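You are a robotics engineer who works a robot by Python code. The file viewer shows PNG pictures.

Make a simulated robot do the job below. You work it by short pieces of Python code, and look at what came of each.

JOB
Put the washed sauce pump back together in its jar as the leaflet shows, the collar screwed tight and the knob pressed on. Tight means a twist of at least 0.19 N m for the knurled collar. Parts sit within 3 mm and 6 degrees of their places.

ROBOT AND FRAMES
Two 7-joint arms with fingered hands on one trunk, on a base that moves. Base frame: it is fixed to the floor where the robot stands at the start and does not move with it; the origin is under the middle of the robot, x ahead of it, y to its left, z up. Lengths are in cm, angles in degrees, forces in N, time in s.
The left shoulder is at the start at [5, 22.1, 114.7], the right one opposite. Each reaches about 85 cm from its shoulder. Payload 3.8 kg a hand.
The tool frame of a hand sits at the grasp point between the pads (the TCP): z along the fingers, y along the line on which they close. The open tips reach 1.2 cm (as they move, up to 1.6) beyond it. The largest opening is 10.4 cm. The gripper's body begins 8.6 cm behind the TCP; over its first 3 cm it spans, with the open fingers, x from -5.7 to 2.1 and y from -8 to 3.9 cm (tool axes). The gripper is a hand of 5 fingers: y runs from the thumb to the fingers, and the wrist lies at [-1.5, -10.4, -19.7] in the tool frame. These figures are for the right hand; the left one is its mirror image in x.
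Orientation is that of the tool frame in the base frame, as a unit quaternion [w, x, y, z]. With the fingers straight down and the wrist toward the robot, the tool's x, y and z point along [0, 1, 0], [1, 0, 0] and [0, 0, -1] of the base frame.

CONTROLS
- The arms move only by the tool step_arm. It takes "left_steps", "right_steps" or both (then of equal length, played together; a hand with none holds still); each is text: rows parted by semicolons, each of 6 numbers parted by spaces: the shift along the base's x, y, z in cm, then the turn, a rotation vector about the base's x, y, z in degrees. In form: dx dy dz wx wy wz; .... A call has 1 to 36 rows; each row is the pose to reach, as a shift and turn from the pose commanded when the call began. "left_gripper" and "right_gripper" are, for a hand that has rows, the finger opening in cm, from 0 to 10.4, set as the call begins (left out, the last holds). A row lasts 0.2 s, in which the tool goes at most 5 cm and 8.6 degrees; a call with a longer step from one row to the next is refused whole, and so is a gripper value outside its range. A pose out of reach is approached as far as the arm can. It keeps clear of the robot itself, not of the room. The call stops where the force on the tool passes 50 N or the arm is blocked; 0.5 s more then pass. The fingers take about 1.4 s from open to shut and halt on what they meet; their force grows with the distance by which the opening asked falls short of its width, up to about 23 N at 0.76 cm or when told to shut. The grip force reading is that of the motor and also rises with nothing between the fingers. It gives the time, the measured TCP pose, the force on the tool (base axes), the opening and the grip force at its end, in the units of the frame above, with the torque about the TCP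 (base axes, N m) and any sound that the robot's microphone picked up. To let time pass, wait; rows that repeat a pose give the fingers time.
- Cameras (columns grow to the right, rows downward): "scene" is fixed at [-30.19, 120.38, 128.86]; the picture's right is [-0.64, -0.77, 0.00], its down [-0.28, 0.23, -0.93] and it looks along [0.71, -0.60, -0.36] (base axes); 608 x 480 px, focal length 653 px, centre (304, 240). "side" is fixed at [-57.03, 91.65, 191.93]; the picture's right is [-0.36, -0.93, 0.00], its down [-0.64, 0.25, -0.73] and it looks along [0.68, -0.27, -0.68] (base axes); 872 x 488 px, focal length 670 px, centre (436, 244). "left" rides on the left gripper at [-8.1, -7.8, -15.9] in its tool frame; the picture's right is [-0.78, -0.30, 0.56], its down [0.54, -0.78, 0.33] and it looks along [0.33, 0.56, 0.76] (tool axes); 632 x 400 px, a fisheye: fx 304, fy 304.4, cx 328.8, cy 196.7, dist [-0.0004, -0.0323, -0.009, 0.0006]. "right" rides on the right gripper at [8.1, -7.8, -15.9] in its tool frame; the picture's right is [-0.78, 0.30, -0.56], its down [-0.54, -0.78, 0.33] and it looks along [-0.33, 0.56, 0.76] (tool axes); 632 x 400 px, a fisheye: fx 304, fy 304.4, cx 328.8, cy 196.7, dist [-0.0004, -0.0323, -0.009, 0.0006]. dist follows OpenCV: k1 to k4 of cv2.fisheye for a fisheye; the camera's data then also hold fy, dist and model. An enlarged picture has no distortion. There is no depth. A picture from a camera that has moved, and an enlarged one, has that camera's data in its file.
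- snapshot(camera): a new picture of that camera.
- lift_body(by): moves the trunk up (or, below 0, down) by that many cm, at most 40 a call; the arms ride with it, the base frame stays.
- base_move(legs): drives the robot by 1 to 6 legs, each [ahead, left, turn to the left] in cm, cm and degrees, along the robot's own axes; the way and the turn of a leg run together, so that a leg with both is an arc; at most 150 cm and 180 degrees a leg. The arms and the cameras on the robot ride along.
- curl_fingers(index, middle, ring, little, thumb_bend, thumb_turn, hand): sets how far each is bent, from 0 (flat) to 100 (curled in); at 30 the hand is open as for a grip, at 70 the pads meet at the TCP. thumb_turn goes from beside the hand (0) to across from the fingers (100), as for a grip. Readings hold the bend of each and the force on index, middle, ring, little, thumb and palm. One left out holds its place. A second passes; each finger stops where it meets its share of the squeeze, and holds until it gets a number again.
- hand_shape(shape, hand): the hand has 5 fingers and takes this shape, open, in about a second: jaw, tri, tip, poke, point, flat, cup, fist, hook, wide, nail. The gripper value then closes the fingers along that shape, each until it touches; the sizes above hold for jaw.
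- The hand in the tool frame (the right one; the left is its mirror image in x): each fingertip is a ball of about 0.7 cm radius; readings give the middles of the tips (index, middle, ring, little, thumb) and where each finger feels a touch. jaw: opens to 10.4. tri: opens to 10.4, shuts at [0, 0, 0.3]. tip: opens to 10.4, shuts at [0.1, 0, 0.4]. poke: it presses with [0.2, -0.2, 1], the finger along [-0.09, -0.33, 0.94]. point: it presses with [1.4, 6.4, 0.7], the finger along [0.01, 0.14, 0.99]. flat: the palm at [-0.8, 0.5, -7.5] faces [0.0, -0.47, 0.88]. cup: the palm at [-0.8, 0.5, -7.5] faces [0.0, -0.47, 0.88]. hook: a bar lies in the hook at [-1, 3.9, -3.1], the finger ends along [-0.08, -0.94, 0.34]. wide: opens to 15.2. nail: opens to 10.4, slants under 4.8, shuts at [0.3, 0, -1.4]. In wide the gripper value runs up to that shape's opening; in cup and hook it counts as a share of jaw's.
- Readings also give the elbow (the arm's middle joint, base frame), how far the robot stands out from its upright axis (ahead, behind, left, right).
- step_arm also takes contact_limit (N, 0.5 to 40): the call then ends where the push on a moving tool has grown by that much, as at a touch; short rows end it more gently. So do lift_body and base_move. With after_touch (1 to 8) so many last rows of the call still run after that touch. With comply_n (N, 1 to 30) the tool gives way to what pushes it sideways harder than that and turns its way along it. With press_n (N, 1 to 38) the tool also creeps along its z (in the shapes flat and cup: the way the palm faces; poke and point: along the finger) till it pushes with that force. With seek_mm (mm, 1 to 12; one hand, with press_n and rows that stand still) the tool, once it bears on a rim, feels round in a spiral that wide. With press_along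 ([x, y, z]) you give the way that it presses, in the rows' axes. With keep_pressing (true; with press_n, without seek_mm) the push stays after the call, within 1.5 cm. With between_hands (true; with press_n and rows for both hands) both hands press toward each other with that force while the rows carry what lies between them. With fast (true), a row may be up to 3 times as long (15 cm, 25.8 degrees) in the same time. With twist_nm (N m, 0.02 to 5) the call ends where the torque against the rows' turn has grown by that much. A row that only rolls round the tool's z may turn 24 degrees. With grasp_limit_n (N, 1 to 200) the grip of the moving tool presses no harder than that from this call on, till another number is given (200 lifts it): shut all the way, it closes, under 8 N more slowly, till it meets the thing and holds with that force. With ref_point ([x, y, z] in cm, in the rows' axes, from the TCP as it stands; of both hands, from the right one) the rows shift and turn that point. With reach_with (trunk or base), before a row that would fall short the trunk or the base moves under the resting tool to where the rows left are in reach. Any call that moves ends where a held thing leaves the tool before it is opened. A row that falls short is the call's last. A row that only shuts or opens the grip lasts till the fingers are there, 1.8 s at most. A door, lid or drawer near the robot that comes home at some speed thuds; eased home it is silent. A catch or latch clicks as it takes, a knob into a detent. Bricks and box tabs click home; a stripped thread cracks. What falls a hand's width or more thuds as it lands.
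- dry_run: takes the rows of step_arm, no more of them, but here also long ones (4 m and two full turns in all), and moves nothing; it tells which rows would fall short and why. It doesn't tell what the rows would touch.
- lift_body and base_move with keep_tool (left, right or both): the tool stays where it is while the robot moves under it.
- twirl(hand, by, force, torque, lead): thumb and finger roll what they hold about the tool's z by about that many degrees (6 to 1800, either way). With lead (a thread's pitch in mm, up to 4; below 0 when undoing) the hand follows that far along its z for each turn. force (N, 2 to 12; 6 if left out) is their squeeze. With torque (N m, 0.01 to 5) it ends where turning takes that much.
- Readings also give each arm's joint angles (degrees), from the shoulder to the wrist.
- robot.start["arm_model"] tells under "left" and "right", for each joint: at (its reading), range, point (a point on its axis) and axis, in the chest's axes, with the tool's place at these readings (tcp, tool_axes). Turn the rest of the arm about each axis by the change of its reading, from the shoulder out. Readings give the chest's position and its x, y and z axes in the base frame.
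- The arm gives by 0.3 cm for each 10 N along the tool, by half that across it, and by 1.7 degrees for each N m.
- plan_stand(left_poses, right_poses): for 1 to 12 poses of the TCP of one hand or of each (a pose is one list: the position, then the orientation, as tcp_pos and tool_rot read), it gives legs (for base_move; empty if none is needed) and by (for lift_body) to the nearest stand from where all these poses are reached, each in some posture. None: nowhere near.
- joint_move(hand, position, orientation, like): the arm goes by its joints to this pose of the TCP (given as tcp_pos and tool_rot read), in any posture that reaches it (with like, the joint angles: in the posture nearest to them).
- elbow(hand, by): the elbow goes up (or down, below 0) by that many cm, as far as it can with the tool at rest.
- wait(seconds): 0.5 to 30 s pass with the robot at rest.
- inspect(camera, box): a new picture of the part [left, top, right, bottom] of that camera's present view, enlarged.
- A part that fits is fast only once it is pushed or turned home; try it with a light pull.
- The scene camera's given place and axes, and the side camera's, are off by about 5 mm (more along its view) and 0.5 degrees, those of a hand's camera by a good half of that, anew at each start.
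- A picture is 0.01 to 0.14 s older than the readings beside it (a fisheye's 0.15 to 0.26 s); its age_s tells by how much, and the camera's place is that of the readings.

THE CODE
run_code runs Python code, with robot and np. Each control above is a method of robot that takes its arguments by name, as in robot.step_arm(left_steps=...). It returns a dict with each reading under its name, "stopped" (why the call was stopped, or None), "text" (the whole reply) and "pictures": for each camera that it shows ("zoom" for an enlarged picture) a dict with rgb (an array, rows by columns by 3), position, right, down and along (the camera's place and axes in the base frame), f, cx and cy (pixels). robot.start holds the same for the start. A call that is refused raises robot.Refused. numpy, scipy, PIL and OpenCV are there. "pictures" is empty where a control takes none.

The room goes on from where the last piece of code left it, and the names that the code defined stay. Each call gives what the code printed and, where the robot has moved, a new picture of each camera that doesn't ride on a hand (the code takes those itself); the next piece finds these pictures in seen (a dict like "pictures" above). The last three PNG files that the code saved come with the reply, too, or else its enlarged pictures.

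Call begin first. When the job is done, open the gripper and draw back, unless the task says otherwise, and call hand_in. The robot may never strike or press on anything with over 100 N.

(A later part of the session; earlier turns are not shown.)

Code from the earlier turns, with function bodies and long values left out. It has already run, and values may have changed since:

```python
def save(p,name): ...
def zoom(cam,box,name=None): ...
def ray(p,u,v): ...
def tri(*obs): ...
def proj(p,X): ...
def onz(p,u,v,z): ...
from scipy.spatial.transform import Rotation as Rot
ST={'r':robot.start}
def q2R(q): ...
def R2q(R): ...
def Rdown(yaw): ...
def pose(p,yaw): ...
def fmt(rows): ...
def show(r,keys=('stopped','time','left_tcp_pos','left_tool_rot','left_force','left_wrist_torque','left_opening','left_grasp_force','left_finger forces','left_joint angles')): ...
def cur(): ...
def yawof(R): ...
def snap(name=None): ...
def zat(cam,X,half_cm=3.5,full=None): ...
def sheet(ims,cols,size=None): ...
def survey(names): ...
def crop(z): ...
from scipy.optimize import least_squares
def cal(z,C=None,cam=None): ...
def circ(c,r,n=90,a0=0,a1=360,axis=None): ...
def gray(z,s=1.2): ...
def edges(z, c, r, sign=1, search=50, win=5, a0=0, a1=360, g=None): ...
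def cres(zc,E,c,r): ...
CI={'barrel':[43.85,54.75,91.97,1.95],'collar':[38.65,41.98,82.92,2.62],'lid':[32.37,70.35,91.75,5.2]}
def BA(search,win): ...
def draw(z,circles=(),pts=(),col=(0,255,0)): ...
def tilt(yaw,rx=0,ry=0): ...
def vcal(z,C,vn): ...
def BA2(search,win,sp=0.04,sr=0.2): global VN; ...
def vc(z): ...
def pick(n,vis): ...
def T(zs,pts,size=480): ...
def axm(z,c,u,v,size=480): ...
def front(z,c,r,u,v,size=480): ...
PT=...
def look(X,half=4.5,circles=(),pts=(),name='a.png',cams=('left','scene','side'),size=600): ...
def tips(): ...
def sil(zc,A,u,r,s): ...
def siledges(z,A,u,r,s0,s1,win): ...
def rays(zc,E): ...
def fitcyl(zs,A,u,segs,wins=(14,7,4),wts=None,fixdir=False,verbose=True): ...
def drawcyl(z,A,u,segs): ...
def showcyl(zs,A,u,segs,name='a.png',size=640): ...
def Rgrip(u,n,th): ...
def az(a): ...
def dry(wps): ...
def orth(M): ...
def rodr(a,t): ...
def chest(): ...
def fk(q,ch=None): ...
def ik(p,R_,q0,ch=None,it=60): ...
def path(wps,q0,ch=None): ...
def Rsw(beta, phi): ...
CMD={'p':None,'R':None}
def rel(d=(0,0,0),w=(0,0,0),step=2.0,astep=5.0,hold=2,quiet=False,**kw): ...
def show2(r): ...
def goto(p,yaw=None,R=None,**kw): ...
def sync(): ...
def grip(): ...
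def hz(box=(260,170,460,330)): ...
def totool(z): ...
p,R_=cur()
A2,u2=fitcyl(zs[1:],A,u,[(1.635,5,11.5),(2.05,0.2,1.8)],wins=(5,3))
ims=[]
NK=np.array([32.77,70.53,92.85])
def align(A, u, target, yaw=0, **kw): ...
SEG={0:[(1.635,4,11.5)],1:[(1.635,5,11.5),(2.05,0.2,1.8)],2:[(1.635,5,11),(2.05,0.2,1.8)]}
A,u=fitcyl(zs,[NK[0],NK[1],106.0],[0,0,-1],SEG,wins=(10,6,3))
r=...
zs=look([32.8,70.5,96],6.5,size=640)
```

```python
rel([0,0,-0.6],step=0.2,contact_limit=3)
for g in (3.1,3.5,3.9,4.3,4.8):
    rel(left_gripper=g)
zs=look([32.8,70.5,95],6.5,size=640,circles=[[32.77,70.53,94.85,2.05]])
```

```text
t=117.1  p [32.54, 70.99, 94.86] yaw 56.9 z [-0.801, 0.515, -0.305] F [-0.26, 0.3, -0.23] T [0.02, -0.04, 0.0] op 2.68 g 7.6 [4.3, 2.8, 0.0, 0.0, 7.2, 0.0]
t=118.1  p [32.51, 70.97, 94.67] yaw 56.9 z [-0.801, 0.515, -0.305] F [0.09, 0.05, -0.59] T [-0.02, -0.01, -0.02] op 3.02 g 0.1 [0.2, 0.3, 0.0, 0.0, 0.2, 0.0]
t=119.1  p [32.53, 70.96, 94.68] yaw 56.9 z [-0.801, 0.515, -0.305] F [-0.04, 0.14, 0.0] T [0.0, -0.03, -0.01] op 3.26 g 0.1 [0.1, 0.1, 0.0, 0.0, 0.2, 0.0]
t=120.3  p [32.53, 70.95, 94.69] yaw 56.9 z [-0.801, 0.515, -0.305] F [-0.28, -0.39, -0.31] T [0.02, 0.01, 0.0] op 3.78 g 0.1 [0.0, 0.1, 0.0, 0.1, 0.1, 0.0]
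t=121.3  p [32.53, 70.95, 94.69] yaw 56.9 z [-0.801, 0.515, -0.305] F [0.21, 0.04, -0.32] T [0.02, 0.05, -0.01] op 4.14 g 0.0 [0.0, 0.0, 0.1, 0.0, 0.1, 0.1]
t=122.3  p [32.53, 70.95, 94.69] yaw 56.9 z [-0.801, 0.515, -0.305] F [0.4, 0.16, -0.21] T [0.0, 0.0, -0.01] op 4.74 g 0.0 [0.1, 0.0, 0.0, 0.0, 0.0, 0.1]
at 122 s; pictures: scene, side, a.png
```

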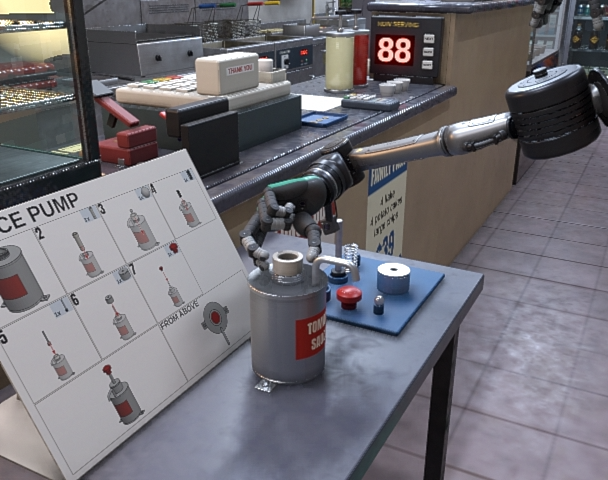

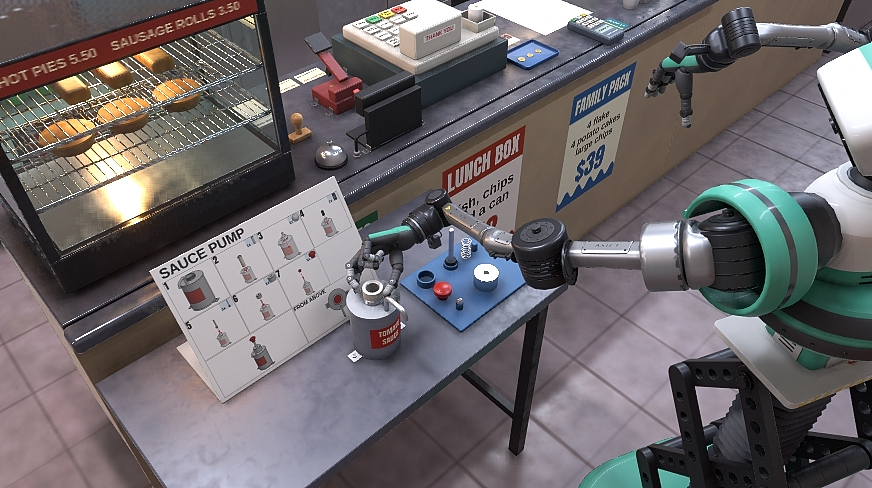

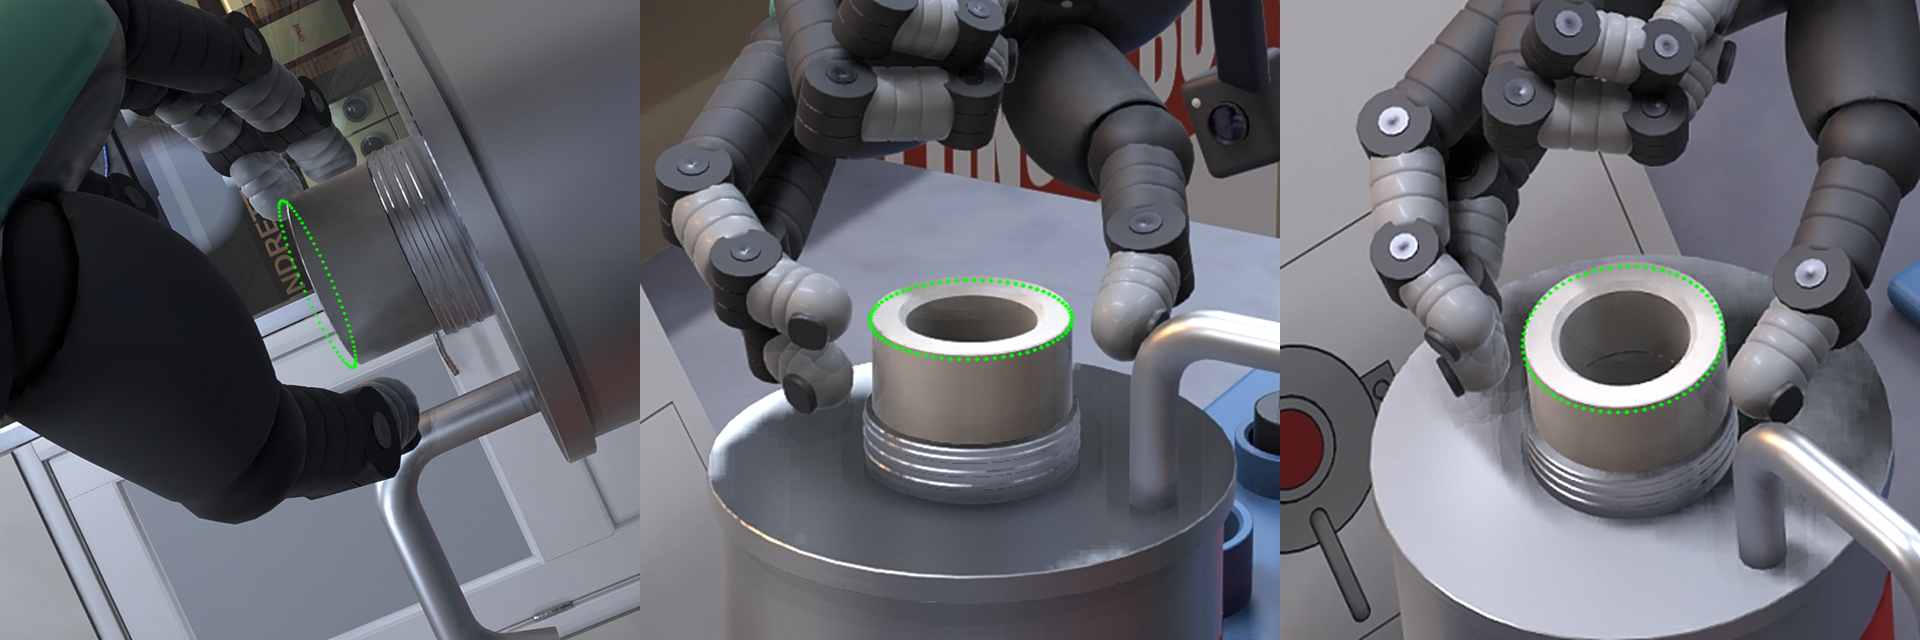

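```python
rel([0,0,6],step=1,contact_limit=4)
goto([33,66,104],R=Rsw(55,145),step=2,astep=5)
goto([31,57,102],50,step=2,astep=5)
print(ST['r']['left_joint angles'])
r=robot.base_move(legs=[[7,5,0]],contact_limit=15);show2(r);print(r['robot x, y, heading'],r['chest position']);sync()
zs=look([32.8,70.5,94.5],4,size=640,cams=('scene','side'))
def fitcirc(zs,c,r,sign=1,search=16,fixr=True):
    c=np.array(c,float)
    for s_,w_ in((search,6),(0,4)):
        D=[(cal(z),edges(z,c,r,sign,s_,w_)) for z in zs]
        s=least_squares(lambda x:np.concatenate([cres(zc,E,x[:3],r if fixr else x[3]) for zc,E in D]+[[1e-3*(x[3]-r)]]),np.r_[c,r],loss='cauchy',f_scale=0.02);c=s.x[:3]
    print('circle',s.x.round(3),[(len(E),round(float(np.median(np.abs(cres(zc,E,c,s.x[3])))),3)) for zc,E in D]);return c
BT=fitcirc(zs,[32.77,70.53,94.85],2.05)
```

```text
t=125.3  p [32.45, 70.86, 100.76] yaw 56.9 z [-0.801, 0.515, -0.305] F [0.1, -0.11, 0.13] T [-0.01, -0.01, 0.0] op 4.74 g 0.1 [0.0, 0.0, 0.0, 0.1, 0.0, 0.1]
t=127.8  p [32.98, 66.11, 104.16] yaw 55.0 z [-0.532, 0.372, -0.761] F [0.39, 0.11, 0.48] T [-0.03, 0.01, -0.01] op 4.74 g 0.0 [0.0, 0.1, 0.0, 0.0, 0.1, 0.1]
t=130.7  p [31.07, 56.99, 102.07] yaw 50.0 z [0.0, 0.0, -1.0] F [0.04, -0.33, 0.39] T [0.02, 0.0, -0.03] op 4.74 g 0.1 [0.1, 0.1, 0.0, 0.0, 0.0, 0.0]
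[43.5, 101.0, -52.5, 114.8, 55.6, -65.2, 79.2]
t=133.6  p [38.1, 62.1, 101.89] yaw 50.0 z [-0.001, -0.002, -1.0] F [-0.4, 0.0, 0.2] T [-0.01, -0.04, -0.01] op 4.74 g 0.0 [0.1, 0.0, 0.0, 0.1, 0.0, 0.1]
[-2.77, 9.76, 0.1] [-4.44, 9.86, 125.75]
circle [32.828 70.475 94.904  2.05 ] [(90, 0.009), (90, 0.008)]
at 134 s; pictures: scene, side, a.png
```

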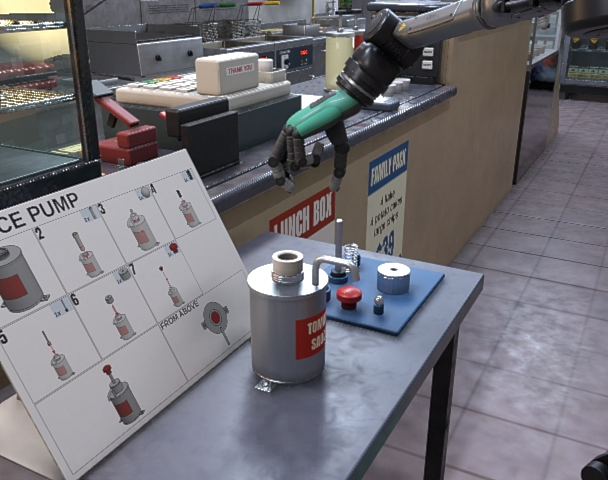

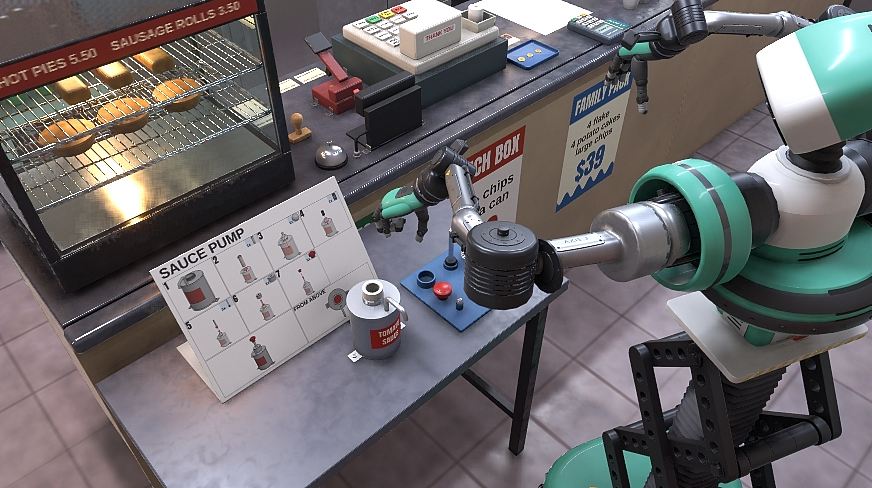

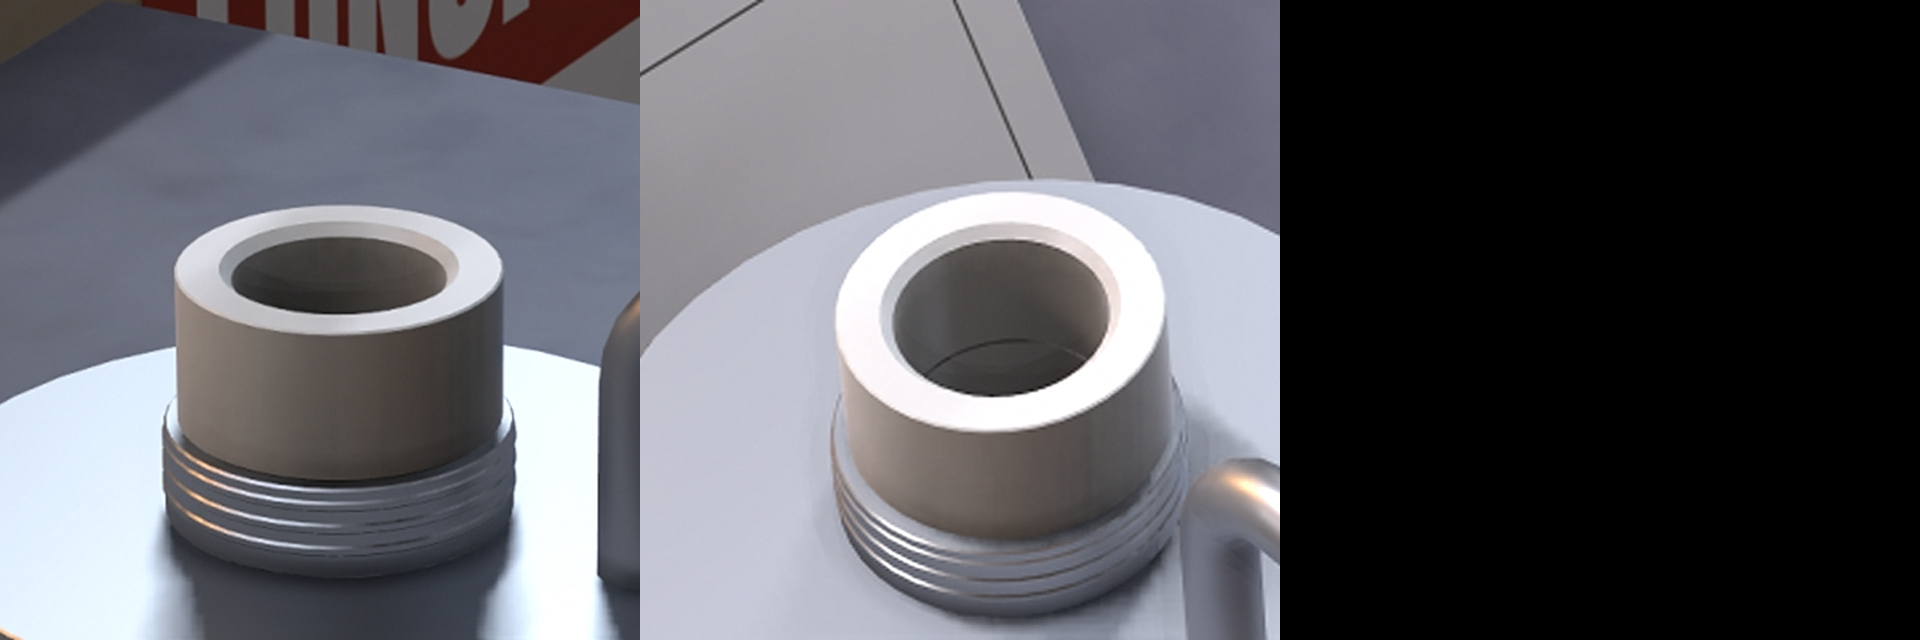

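```python
b=PT['ball']
wp=[([34.4,52,98],Rdown(85)),(b+[0,0,5],Rdown(92)),(b+[0,0,0.35],Rdown(92)),([33,60,98],Rdown(90)),([32.8,70.5,97],Rdown(90))]
path(wp,ST['r']['left_joint angles']);dry(wp)
goto([34.4,52,98],85,left_gripper=3.4)
goto(b+[0,0,3.2],92);print(ST['r']['left_joint angles']);grip()
zs=look(b+[0,0,1],4,size=640,pts=list(tips()[[0,1,4]])+[b])
```

```text
[34.4 52.  98. ] [  58.   83.  -68.  123.   49. -104.  124.] err 0.00 margin 11 elbow [  5.  61. 123.]
[34.4 50.7 86.3] [ 51.  72. -77. 112.  42. -97. 137.] err 0.00 margin 18 elbow [  9.  59. 118.]
[34.4 50.7 81.6] [ 41.  67. -72. 105.  36. -94. 137.] err 0.00 margin 21 elbow [  9.  58. 115.]
[33 60 98] [ 47.  92. -58. 118.  52. -95. 119.] err 0.00 margin 20 elbow [  2.  61. 126.]
[32.8 70.5 97. ] [ 42.  97. -58. 103.  54. -79. 108.] err 0.00 margin 36 elbow [  0.  61. 127.]
every row is in reach
left fingertips at the last pose, as now bent (base frame): [[33.6, 73.5, 96.7], [31.9, 73.5, 96.7], [30.2, 69.7, 102.6], [29.1, 69.6, 103.3], [32.7, 67.2, 96.8]]
t=136.0  p [34.38, 51.84, 98.11] yaw 85.2 z [-0.002, 0.006, -1.0] F [-0.25, -0.4, 0.55] T [0.03, 0.01, -0.03] op 3.52 g 0.1 [0.0, 0.0, 0.1, 0.0, 0.1, 0.0]
t=138.5  p [34.41, 50.57, 84.46] yaw 91.7 z [0.002, -0.006, -1.0] F [0.43, 0.07, -0.31] T [0.04, 0.0, 0.01] op 3.52 g 0.0 [0.1, 0.1, 0.0, 0.0, 0.1, 0.1]
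[34.3, 67.9, -59.9, 109.6, 35.7, -98.7, 133.8]
tips [[-0.92, 2.39, 0.37], [0.85, 2.39, 0.31], [2.5, -0.65, -5.48], [3.57, -0.75, -6.14], [-0.03, -2.46, 0.34]] touch None bend [57.0, 57.0, 95.0, 96.0, 56.0, 100.0]
at 139 s; pictures: scene, side, a.png
```

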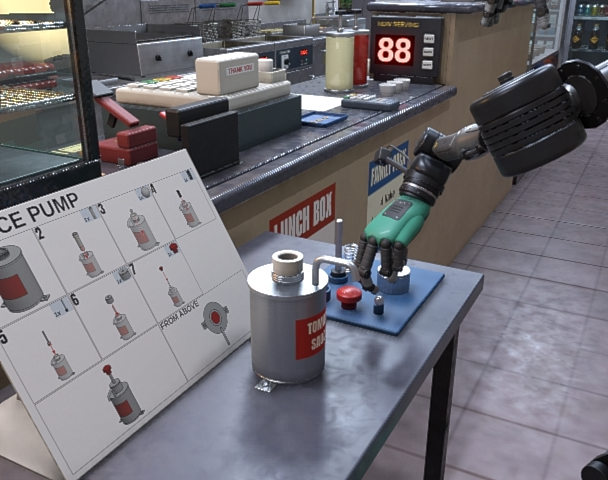

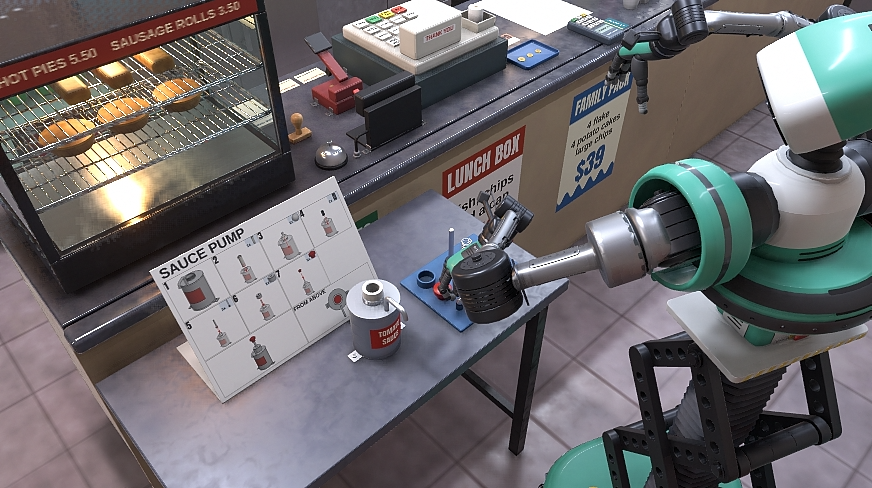

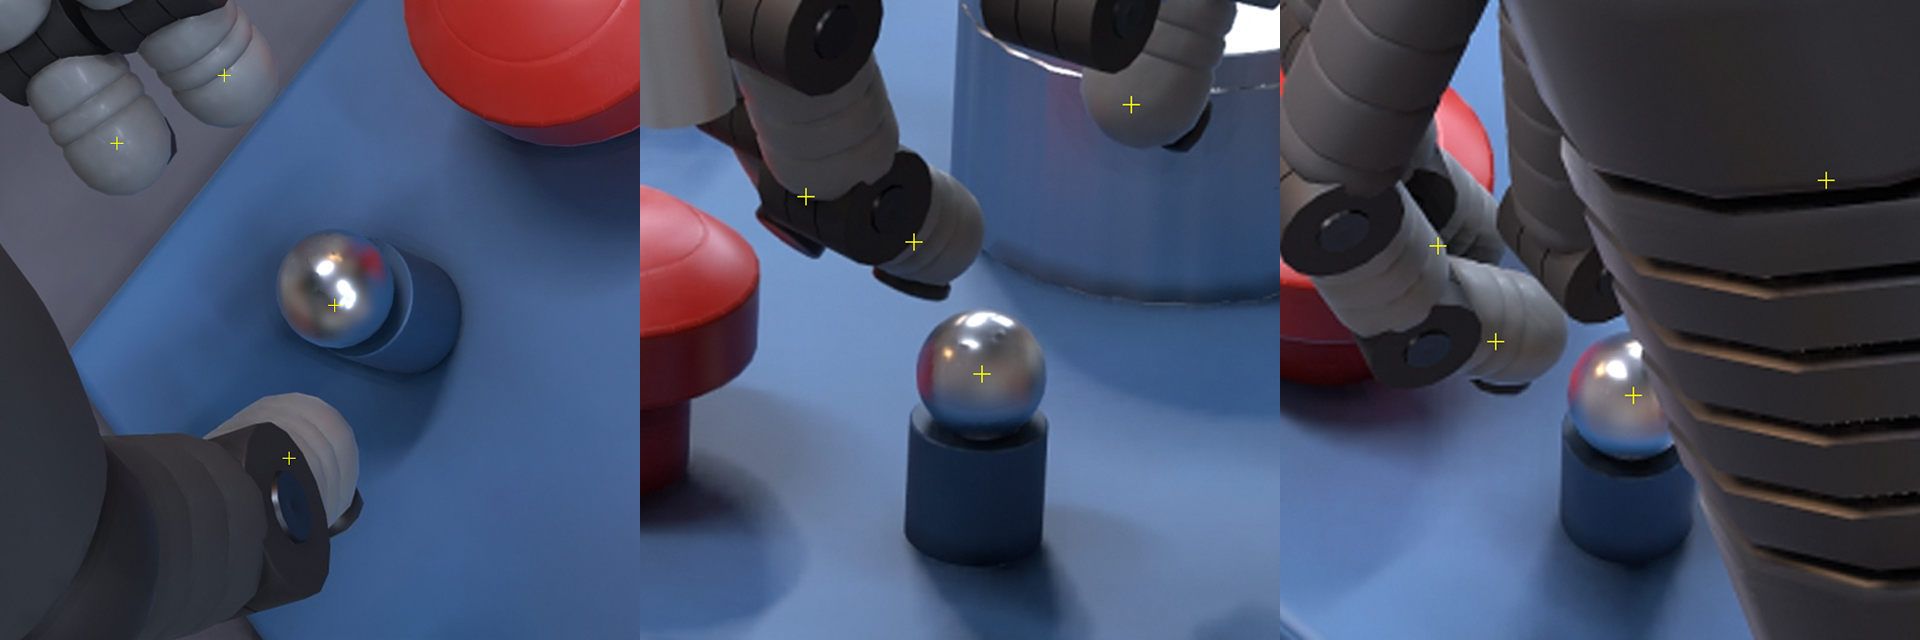

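```python
def off(z,u,v,zp,size=640):
    s=z['rgb'].shape[0]/size;P=onz(cal(z),(u%size+.5)*s-.5,(v%size+.5)*s-.5,zp);return P,z['R'].inv().apply(P-z['tcp'])
print(off(zs[0],336,289,b[2]))
r=robot.wait(seconds=0.6);show2(r)
zs=look(b+[0,0,1],4,size=640,pts=[b],cams=('left',))
```

```text
(array([34.52229846, 50.84465051, 81.27      ]), array([-0.11439548,  0.2903857 ,  3.18853159]))
t=139.1  p [34.39, 50.58, 84.47] yaw 91.7 z [0.002, -0.006, -1.0] F [0.04, -0.01, -0.02] T [0.01, -0.02, 0.02] op 3.52 g 0.1 [0.0, 0.0, 0.1, 0.0, 0.0, 0.0]
at 139 s; pictures: scene, side, a.png
```

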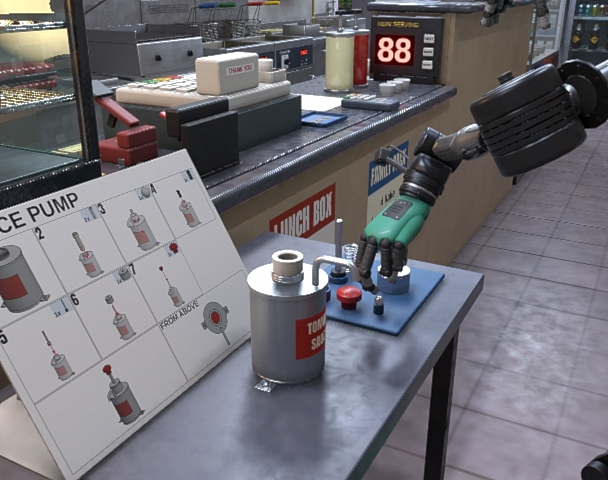

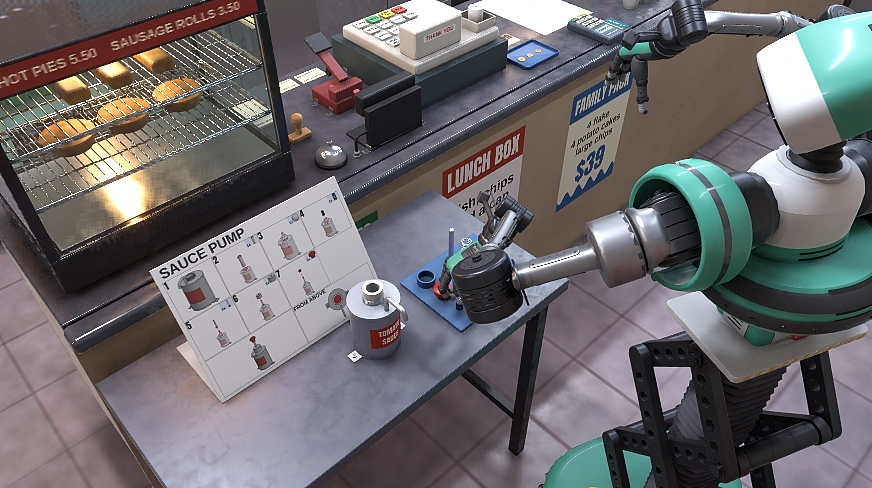

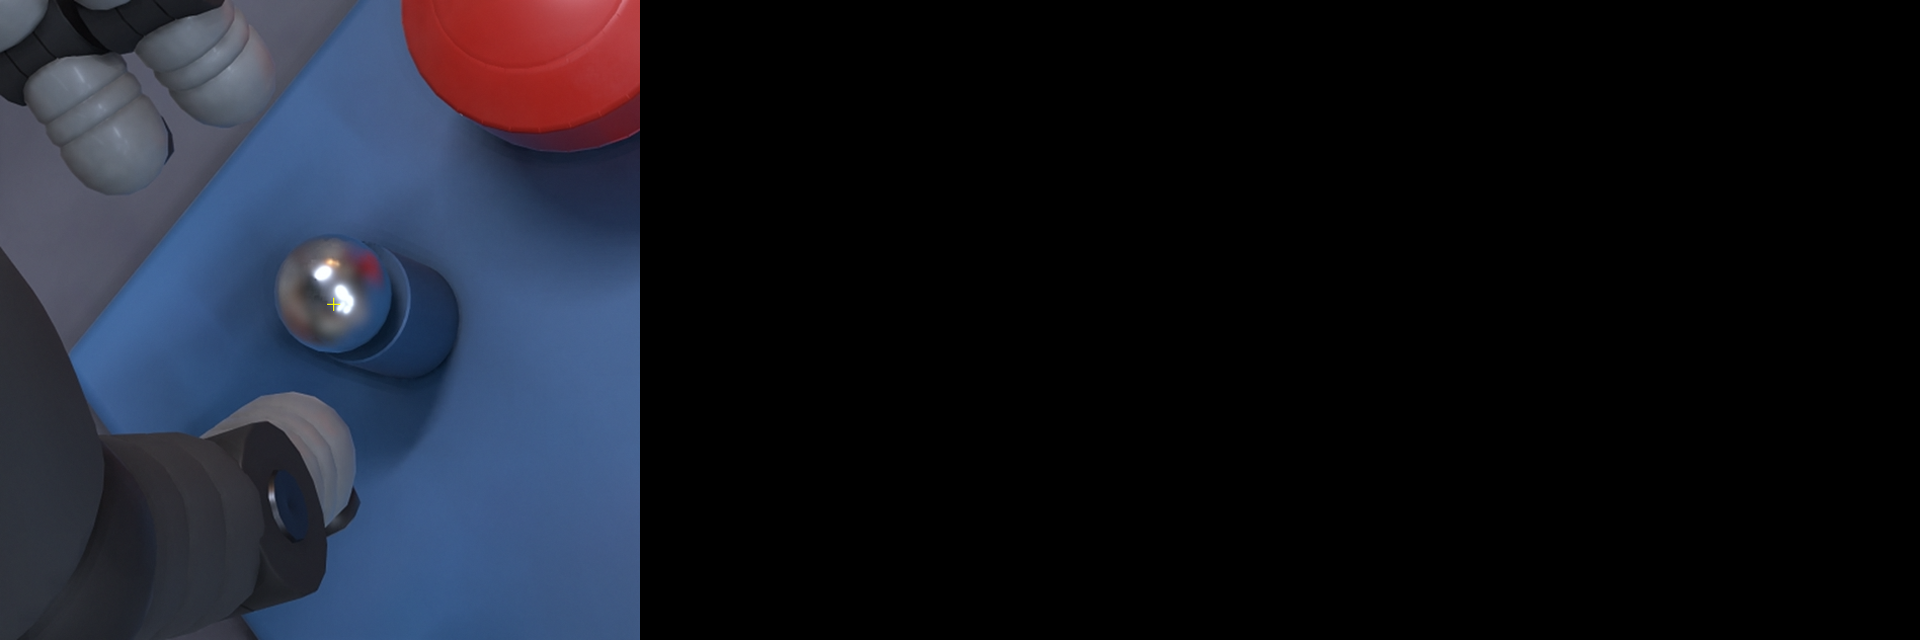

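```python
def settle(t=0.6): r=robot.wait(seconds=t);ST['r']=r;return r
P,o=off(zs[0],333,294,b[2]);print(P,o)
d=cur()[1].apply([o[0],o[1]-0.12,0]);d[2]=b[2]+0.35-CMD['p'][2]
rel(d,step=0.4,contact_limit=3,left_gripper=2.4);show2(settle());grip()
zs=look(b+[0,0,0.3],3,size=640,pts=list(tips()[[0,1,4]])+[b],cams=('left','scene'))
```

```text
[34.46876931 50.7927604  81.27      ] [-0.07900574  0.22959026  3.19883072]
t=141.3  p [34.32, 50.74, 81.64] yaw 91.7 z [0.002, -0.006, -1.0] F [-0.16, 0.21, -0.21] T [0.01, -0.02, 0.02] op 2.44 g 0.0 [0.0, 0.0, 0.0, 0.0, 0.0, 0.0]
t=141.9  p [34.33, 50.73, 81.65] yaw 91.7 z [0.002, -0.006, -1.0] F [-0.08, 0.07, 0.26] T [0.01, -0.02, 0.02] op 2.44 g 0.1 [0.0, 0.1, 0.0, 0.0, 0.1, 0.0]
tips [[-0.87, 1.92, 0.4], [0.79, 1.93, 0.33], [2.5, -0.65, -5.48], [3.58, -0.79, -6.19], [0.03, -2.04, 0.32]] touch None bend [61.0, 61.0, 95.0, 96.0, 60.0, 100.0]
at 142 s; pictures: scene, side, a.png
```

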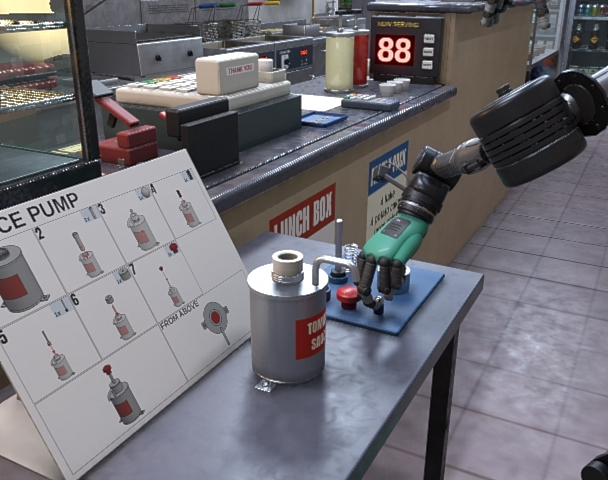

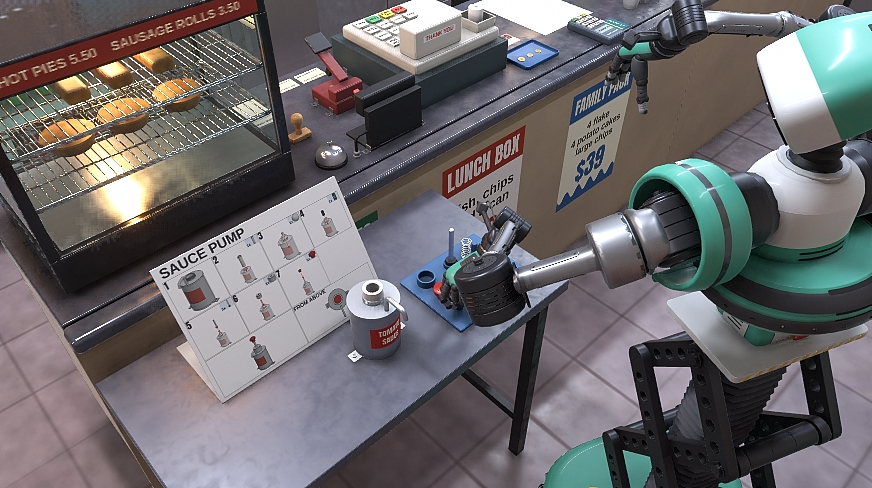

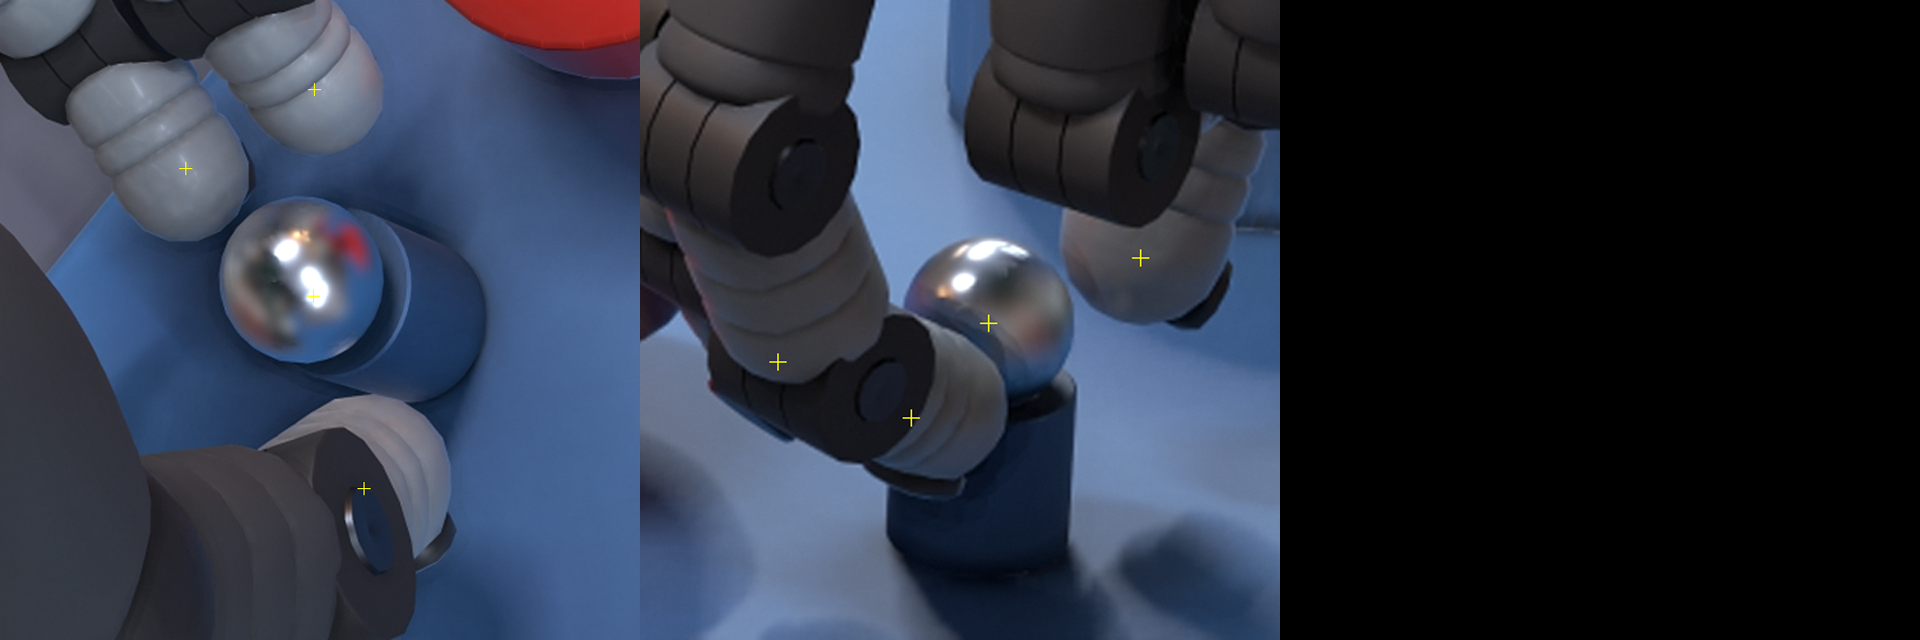

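```python
print(off(zs[0],301,280,b[2],640))
rel(left_gripper=1.7)
rel(left_gripper=0,grasp_limit_n=4,hold=6);grip()
BX=(300,220,390,300)
settle();h0=hz(BX)
if sum(ST['r']['left_finger forces'][:2])>1.5:
    rel([0,0,0.3],step=0.1);settle();grip();h1=hz(BX)
    show2(settle(8));grip();h2=hz(BX)
    save(sheet([h0,h1,h2],3),'b.png')
zs=look(b+[0,0,0.3],3,size=640,pts=list(tips()[[0,1,4]])+[b],cams=('left','scene'))
```

```text
(array([34.35350225, 50.87112996, 81.27      ]), array([-0.02699975,  0.14265002,  0.37919916]))
t=143.6  p [34.33, 50.74, 81.65] yaw 91.7 z [0.002, -0.006, -1.0] F [-0.07, -0.16, 0.07] T [-0.02, 0.01, -0.01] op 1.77 g 0.0 [0.0, 0.1, 0.0, 0.0, 0.0, 0.1]
t=145.6  p [34.32, 50.74, 81.66] yaw 91.7 z [0.002, -0.006, -1.0] F [0.01, 0.43, 0.17] T [-0.06, -0.01, 0.01] op 1.02 g 4.1 [1.4, 2.0, 0.0, 0.0, 3.2, 0.0]
tips [[-0.95, 1.12, 0.37], [0.91, 1.08, 0.45], [2.47, -0.63, -6.27], [3.61, -0.66, -6.64], [0.0, -1.25, 0.32]] touch [[-0.51, 0.62, 0.38], [0.48, 0.72, 0.42], None, None, [0.0, -0.73, 0.21]] bend [68.0, 67.0, 100.0, 100.0, 65.0, 100.0]
t=147.3  p [34.42, 50.68, 82.01] yaw 91.7 z [0.002, -0.006, -1.0] F [0.14, -0.13, 0.02] T [0.0, 0.01, 0.0] op 1.01 g 4.2 [1.4, 2.0, 0.0, 0.0, 3.2, 0.0]
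tips [[-0.95, 1.12, 0.37], [0.91, 1.08, 0.45], [2.47, -0.63, -6.27], [3.61, -0.66, -6.64], [0.03, -1.38, 0.33]] touch [[-0.56, 0.55, 0.49], [0.51, 0.71, 0.38], None, None, [0.0, -0.73, 0.35]] bend [68.0, 67.0, 100.0, 100.0, 65.0, 100.0]
t=155.9  p [34.41, 50.69, 82.0] yaw 91.7 z [0.002, -0.006, -1.0] F [-0.09, -0.02, -0.15] T [0.03, -0.03, 0.0] op 1.14 g 4.3 [1.2, 1.9, 0.0, 0.0, 3.0, 0.1]
tips [[-0.95, 1.12, 0.37], [0.91, 1.08, 0.45], [2.47, -0.63, -6.27], [3.61, -0.66, -6.64], [0.07, -1.33, 0.27]] touch [[-0.54, 0.68, 0.3], [0.61, 0.7, 0.45], None, None, [-0.02, -0.71, 0.33]] bend [67.0, 67.0, 100.0, 100.0, 65.0, 100.0]
at 156 s; pictures: scene, side, b.png, a.png
```

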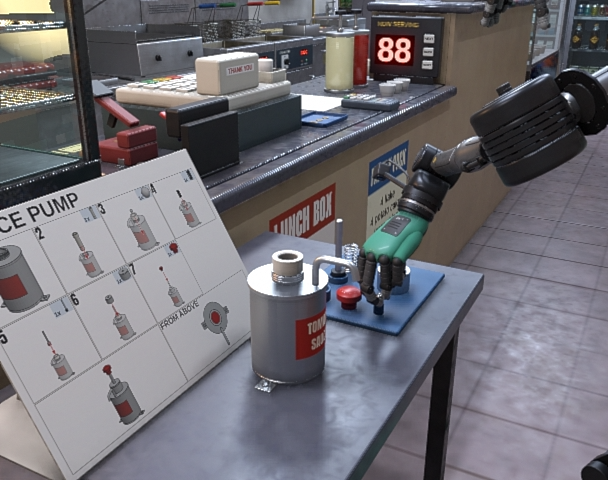

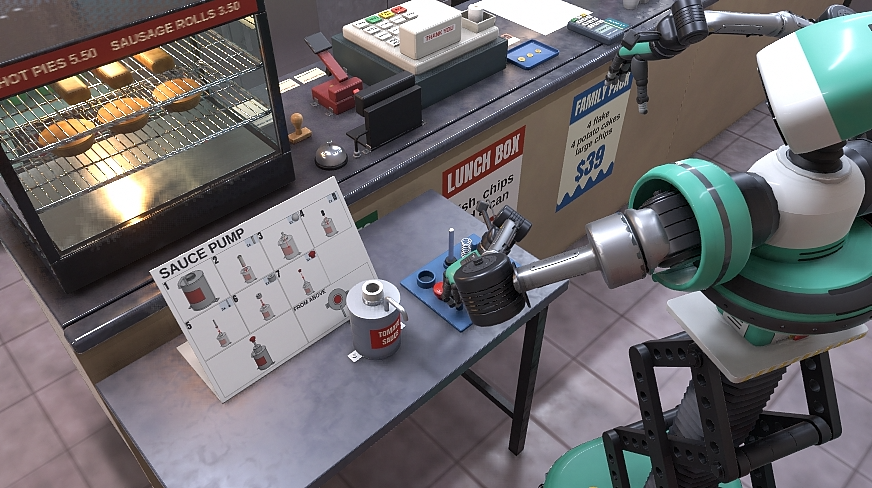

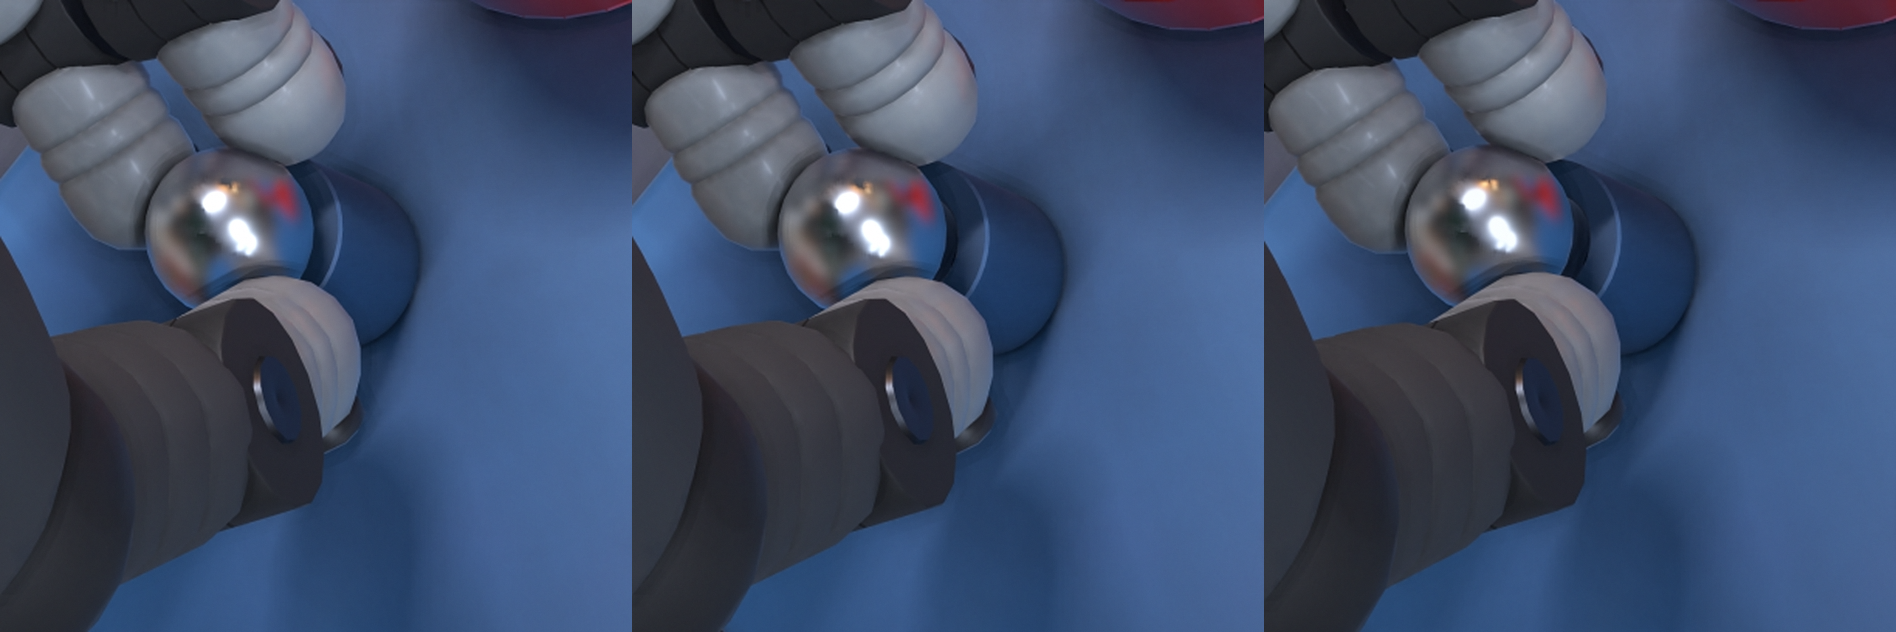

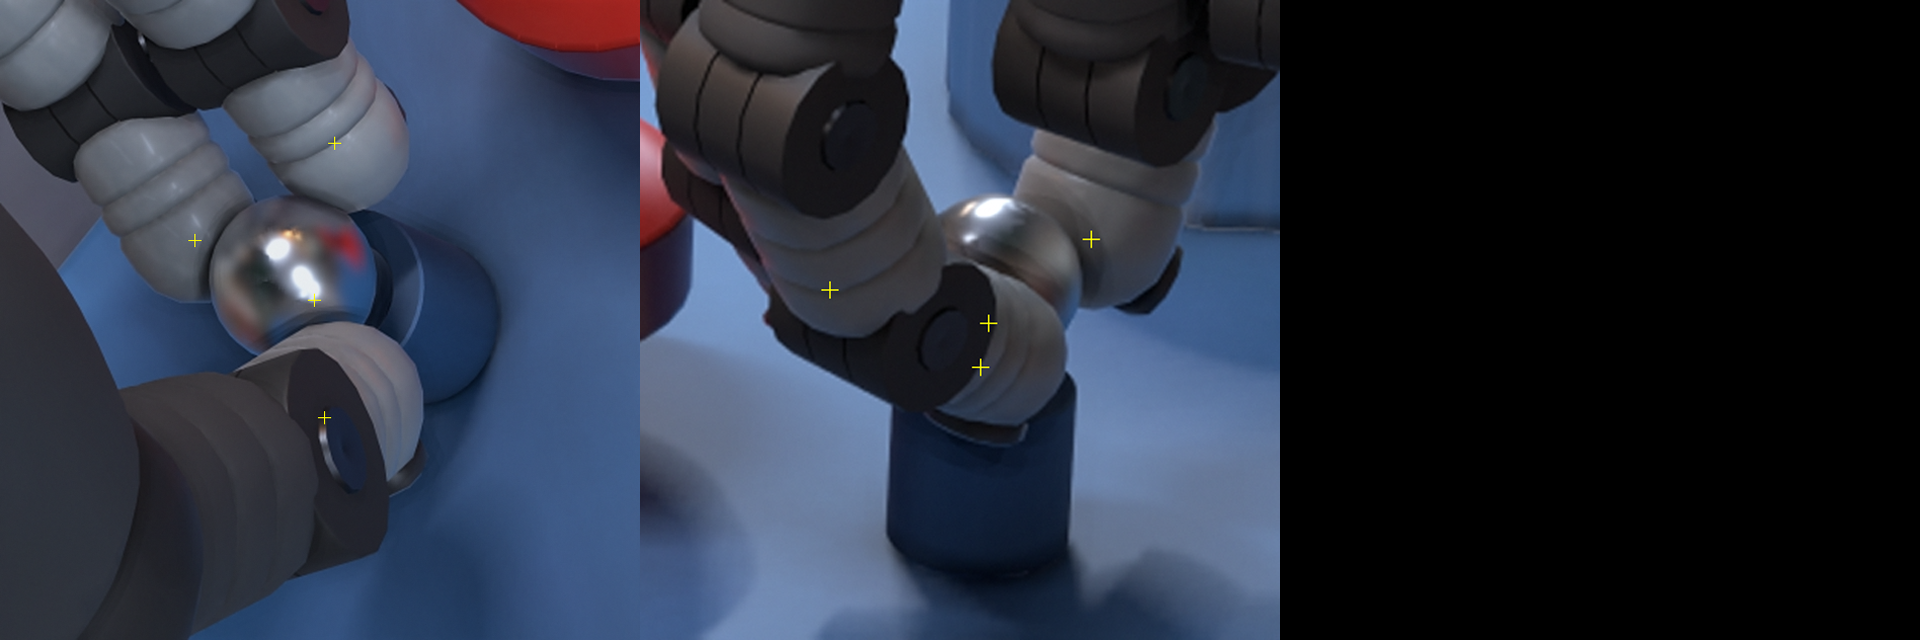

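```python
tg=np.array([BT[0],BT[1]-0.15,0])
r=goto([34.4,52,97.5],step=1.3,hold=0)
if not r['stopped']:
    r=goto(tg+[0,0,97.3],step=1.3,hold=1)
if not r['stopped']:
    r=goto(tg+[0,0,96.35],step=0.4,contact_limit=3)
settle();grip();h3=hz(BX);save(sheet([h2,h3],2),'b.png')
zs=look(BT+[0,0,0.8],3.5,size=640,pts=[BT+[0,0,1.1]],circles=[[*BT,1.48]])
```

```text
t=159.5  p [34.59, 51.96, 97.48] yaw 91.7 z [0.002, -0.006, -1.0] F [-0.3, -0.9, -0.9] T [0.04, 0.01, 0.01] op 1.13 g 3.9 [1.5, 2.0, 0.0, 0.1, 3.2, 0.0]
t=163.7  p [32.97, 70.47, 97.33] yaw 91.7 z [0.002, -0.006, -1.0] F [0.4, 0.5, -0.1] T [-0.01, -0.03, 0.0] op 1.01 g 4.0 [1.8, 1.9, 0.0, 0.1, 3.2, 0.0]
t=164.9  p [32.69, 70.36, 96.42] yaw 91.7 z [0.002, -0.006, -1.0] F [0.01, -0.16, -0.22] T [-0.03, 0.0, 0.03] op 0.95 g 4.2 [2.3, 2.2, 0.0, 0.0, 3.2, 0.0]
tips [[-0.97, 1.06, 0.39], [0.79, 1.23, 0.48], [2.47, -0.63, -6.27], [3.61, -0.66, -6.64], [0.04, -1.31, 0.33]] touch [[-0.55, 0.64, 0.34], [0.47, 0.69, 0.43], None, None, [0.08, -0.7, 0.27]] bend [67.0, 66.0, 100.0, 100.0, 65.0, 100.0]
at 166 s; pictures: scene, side, b.png, a.png
```

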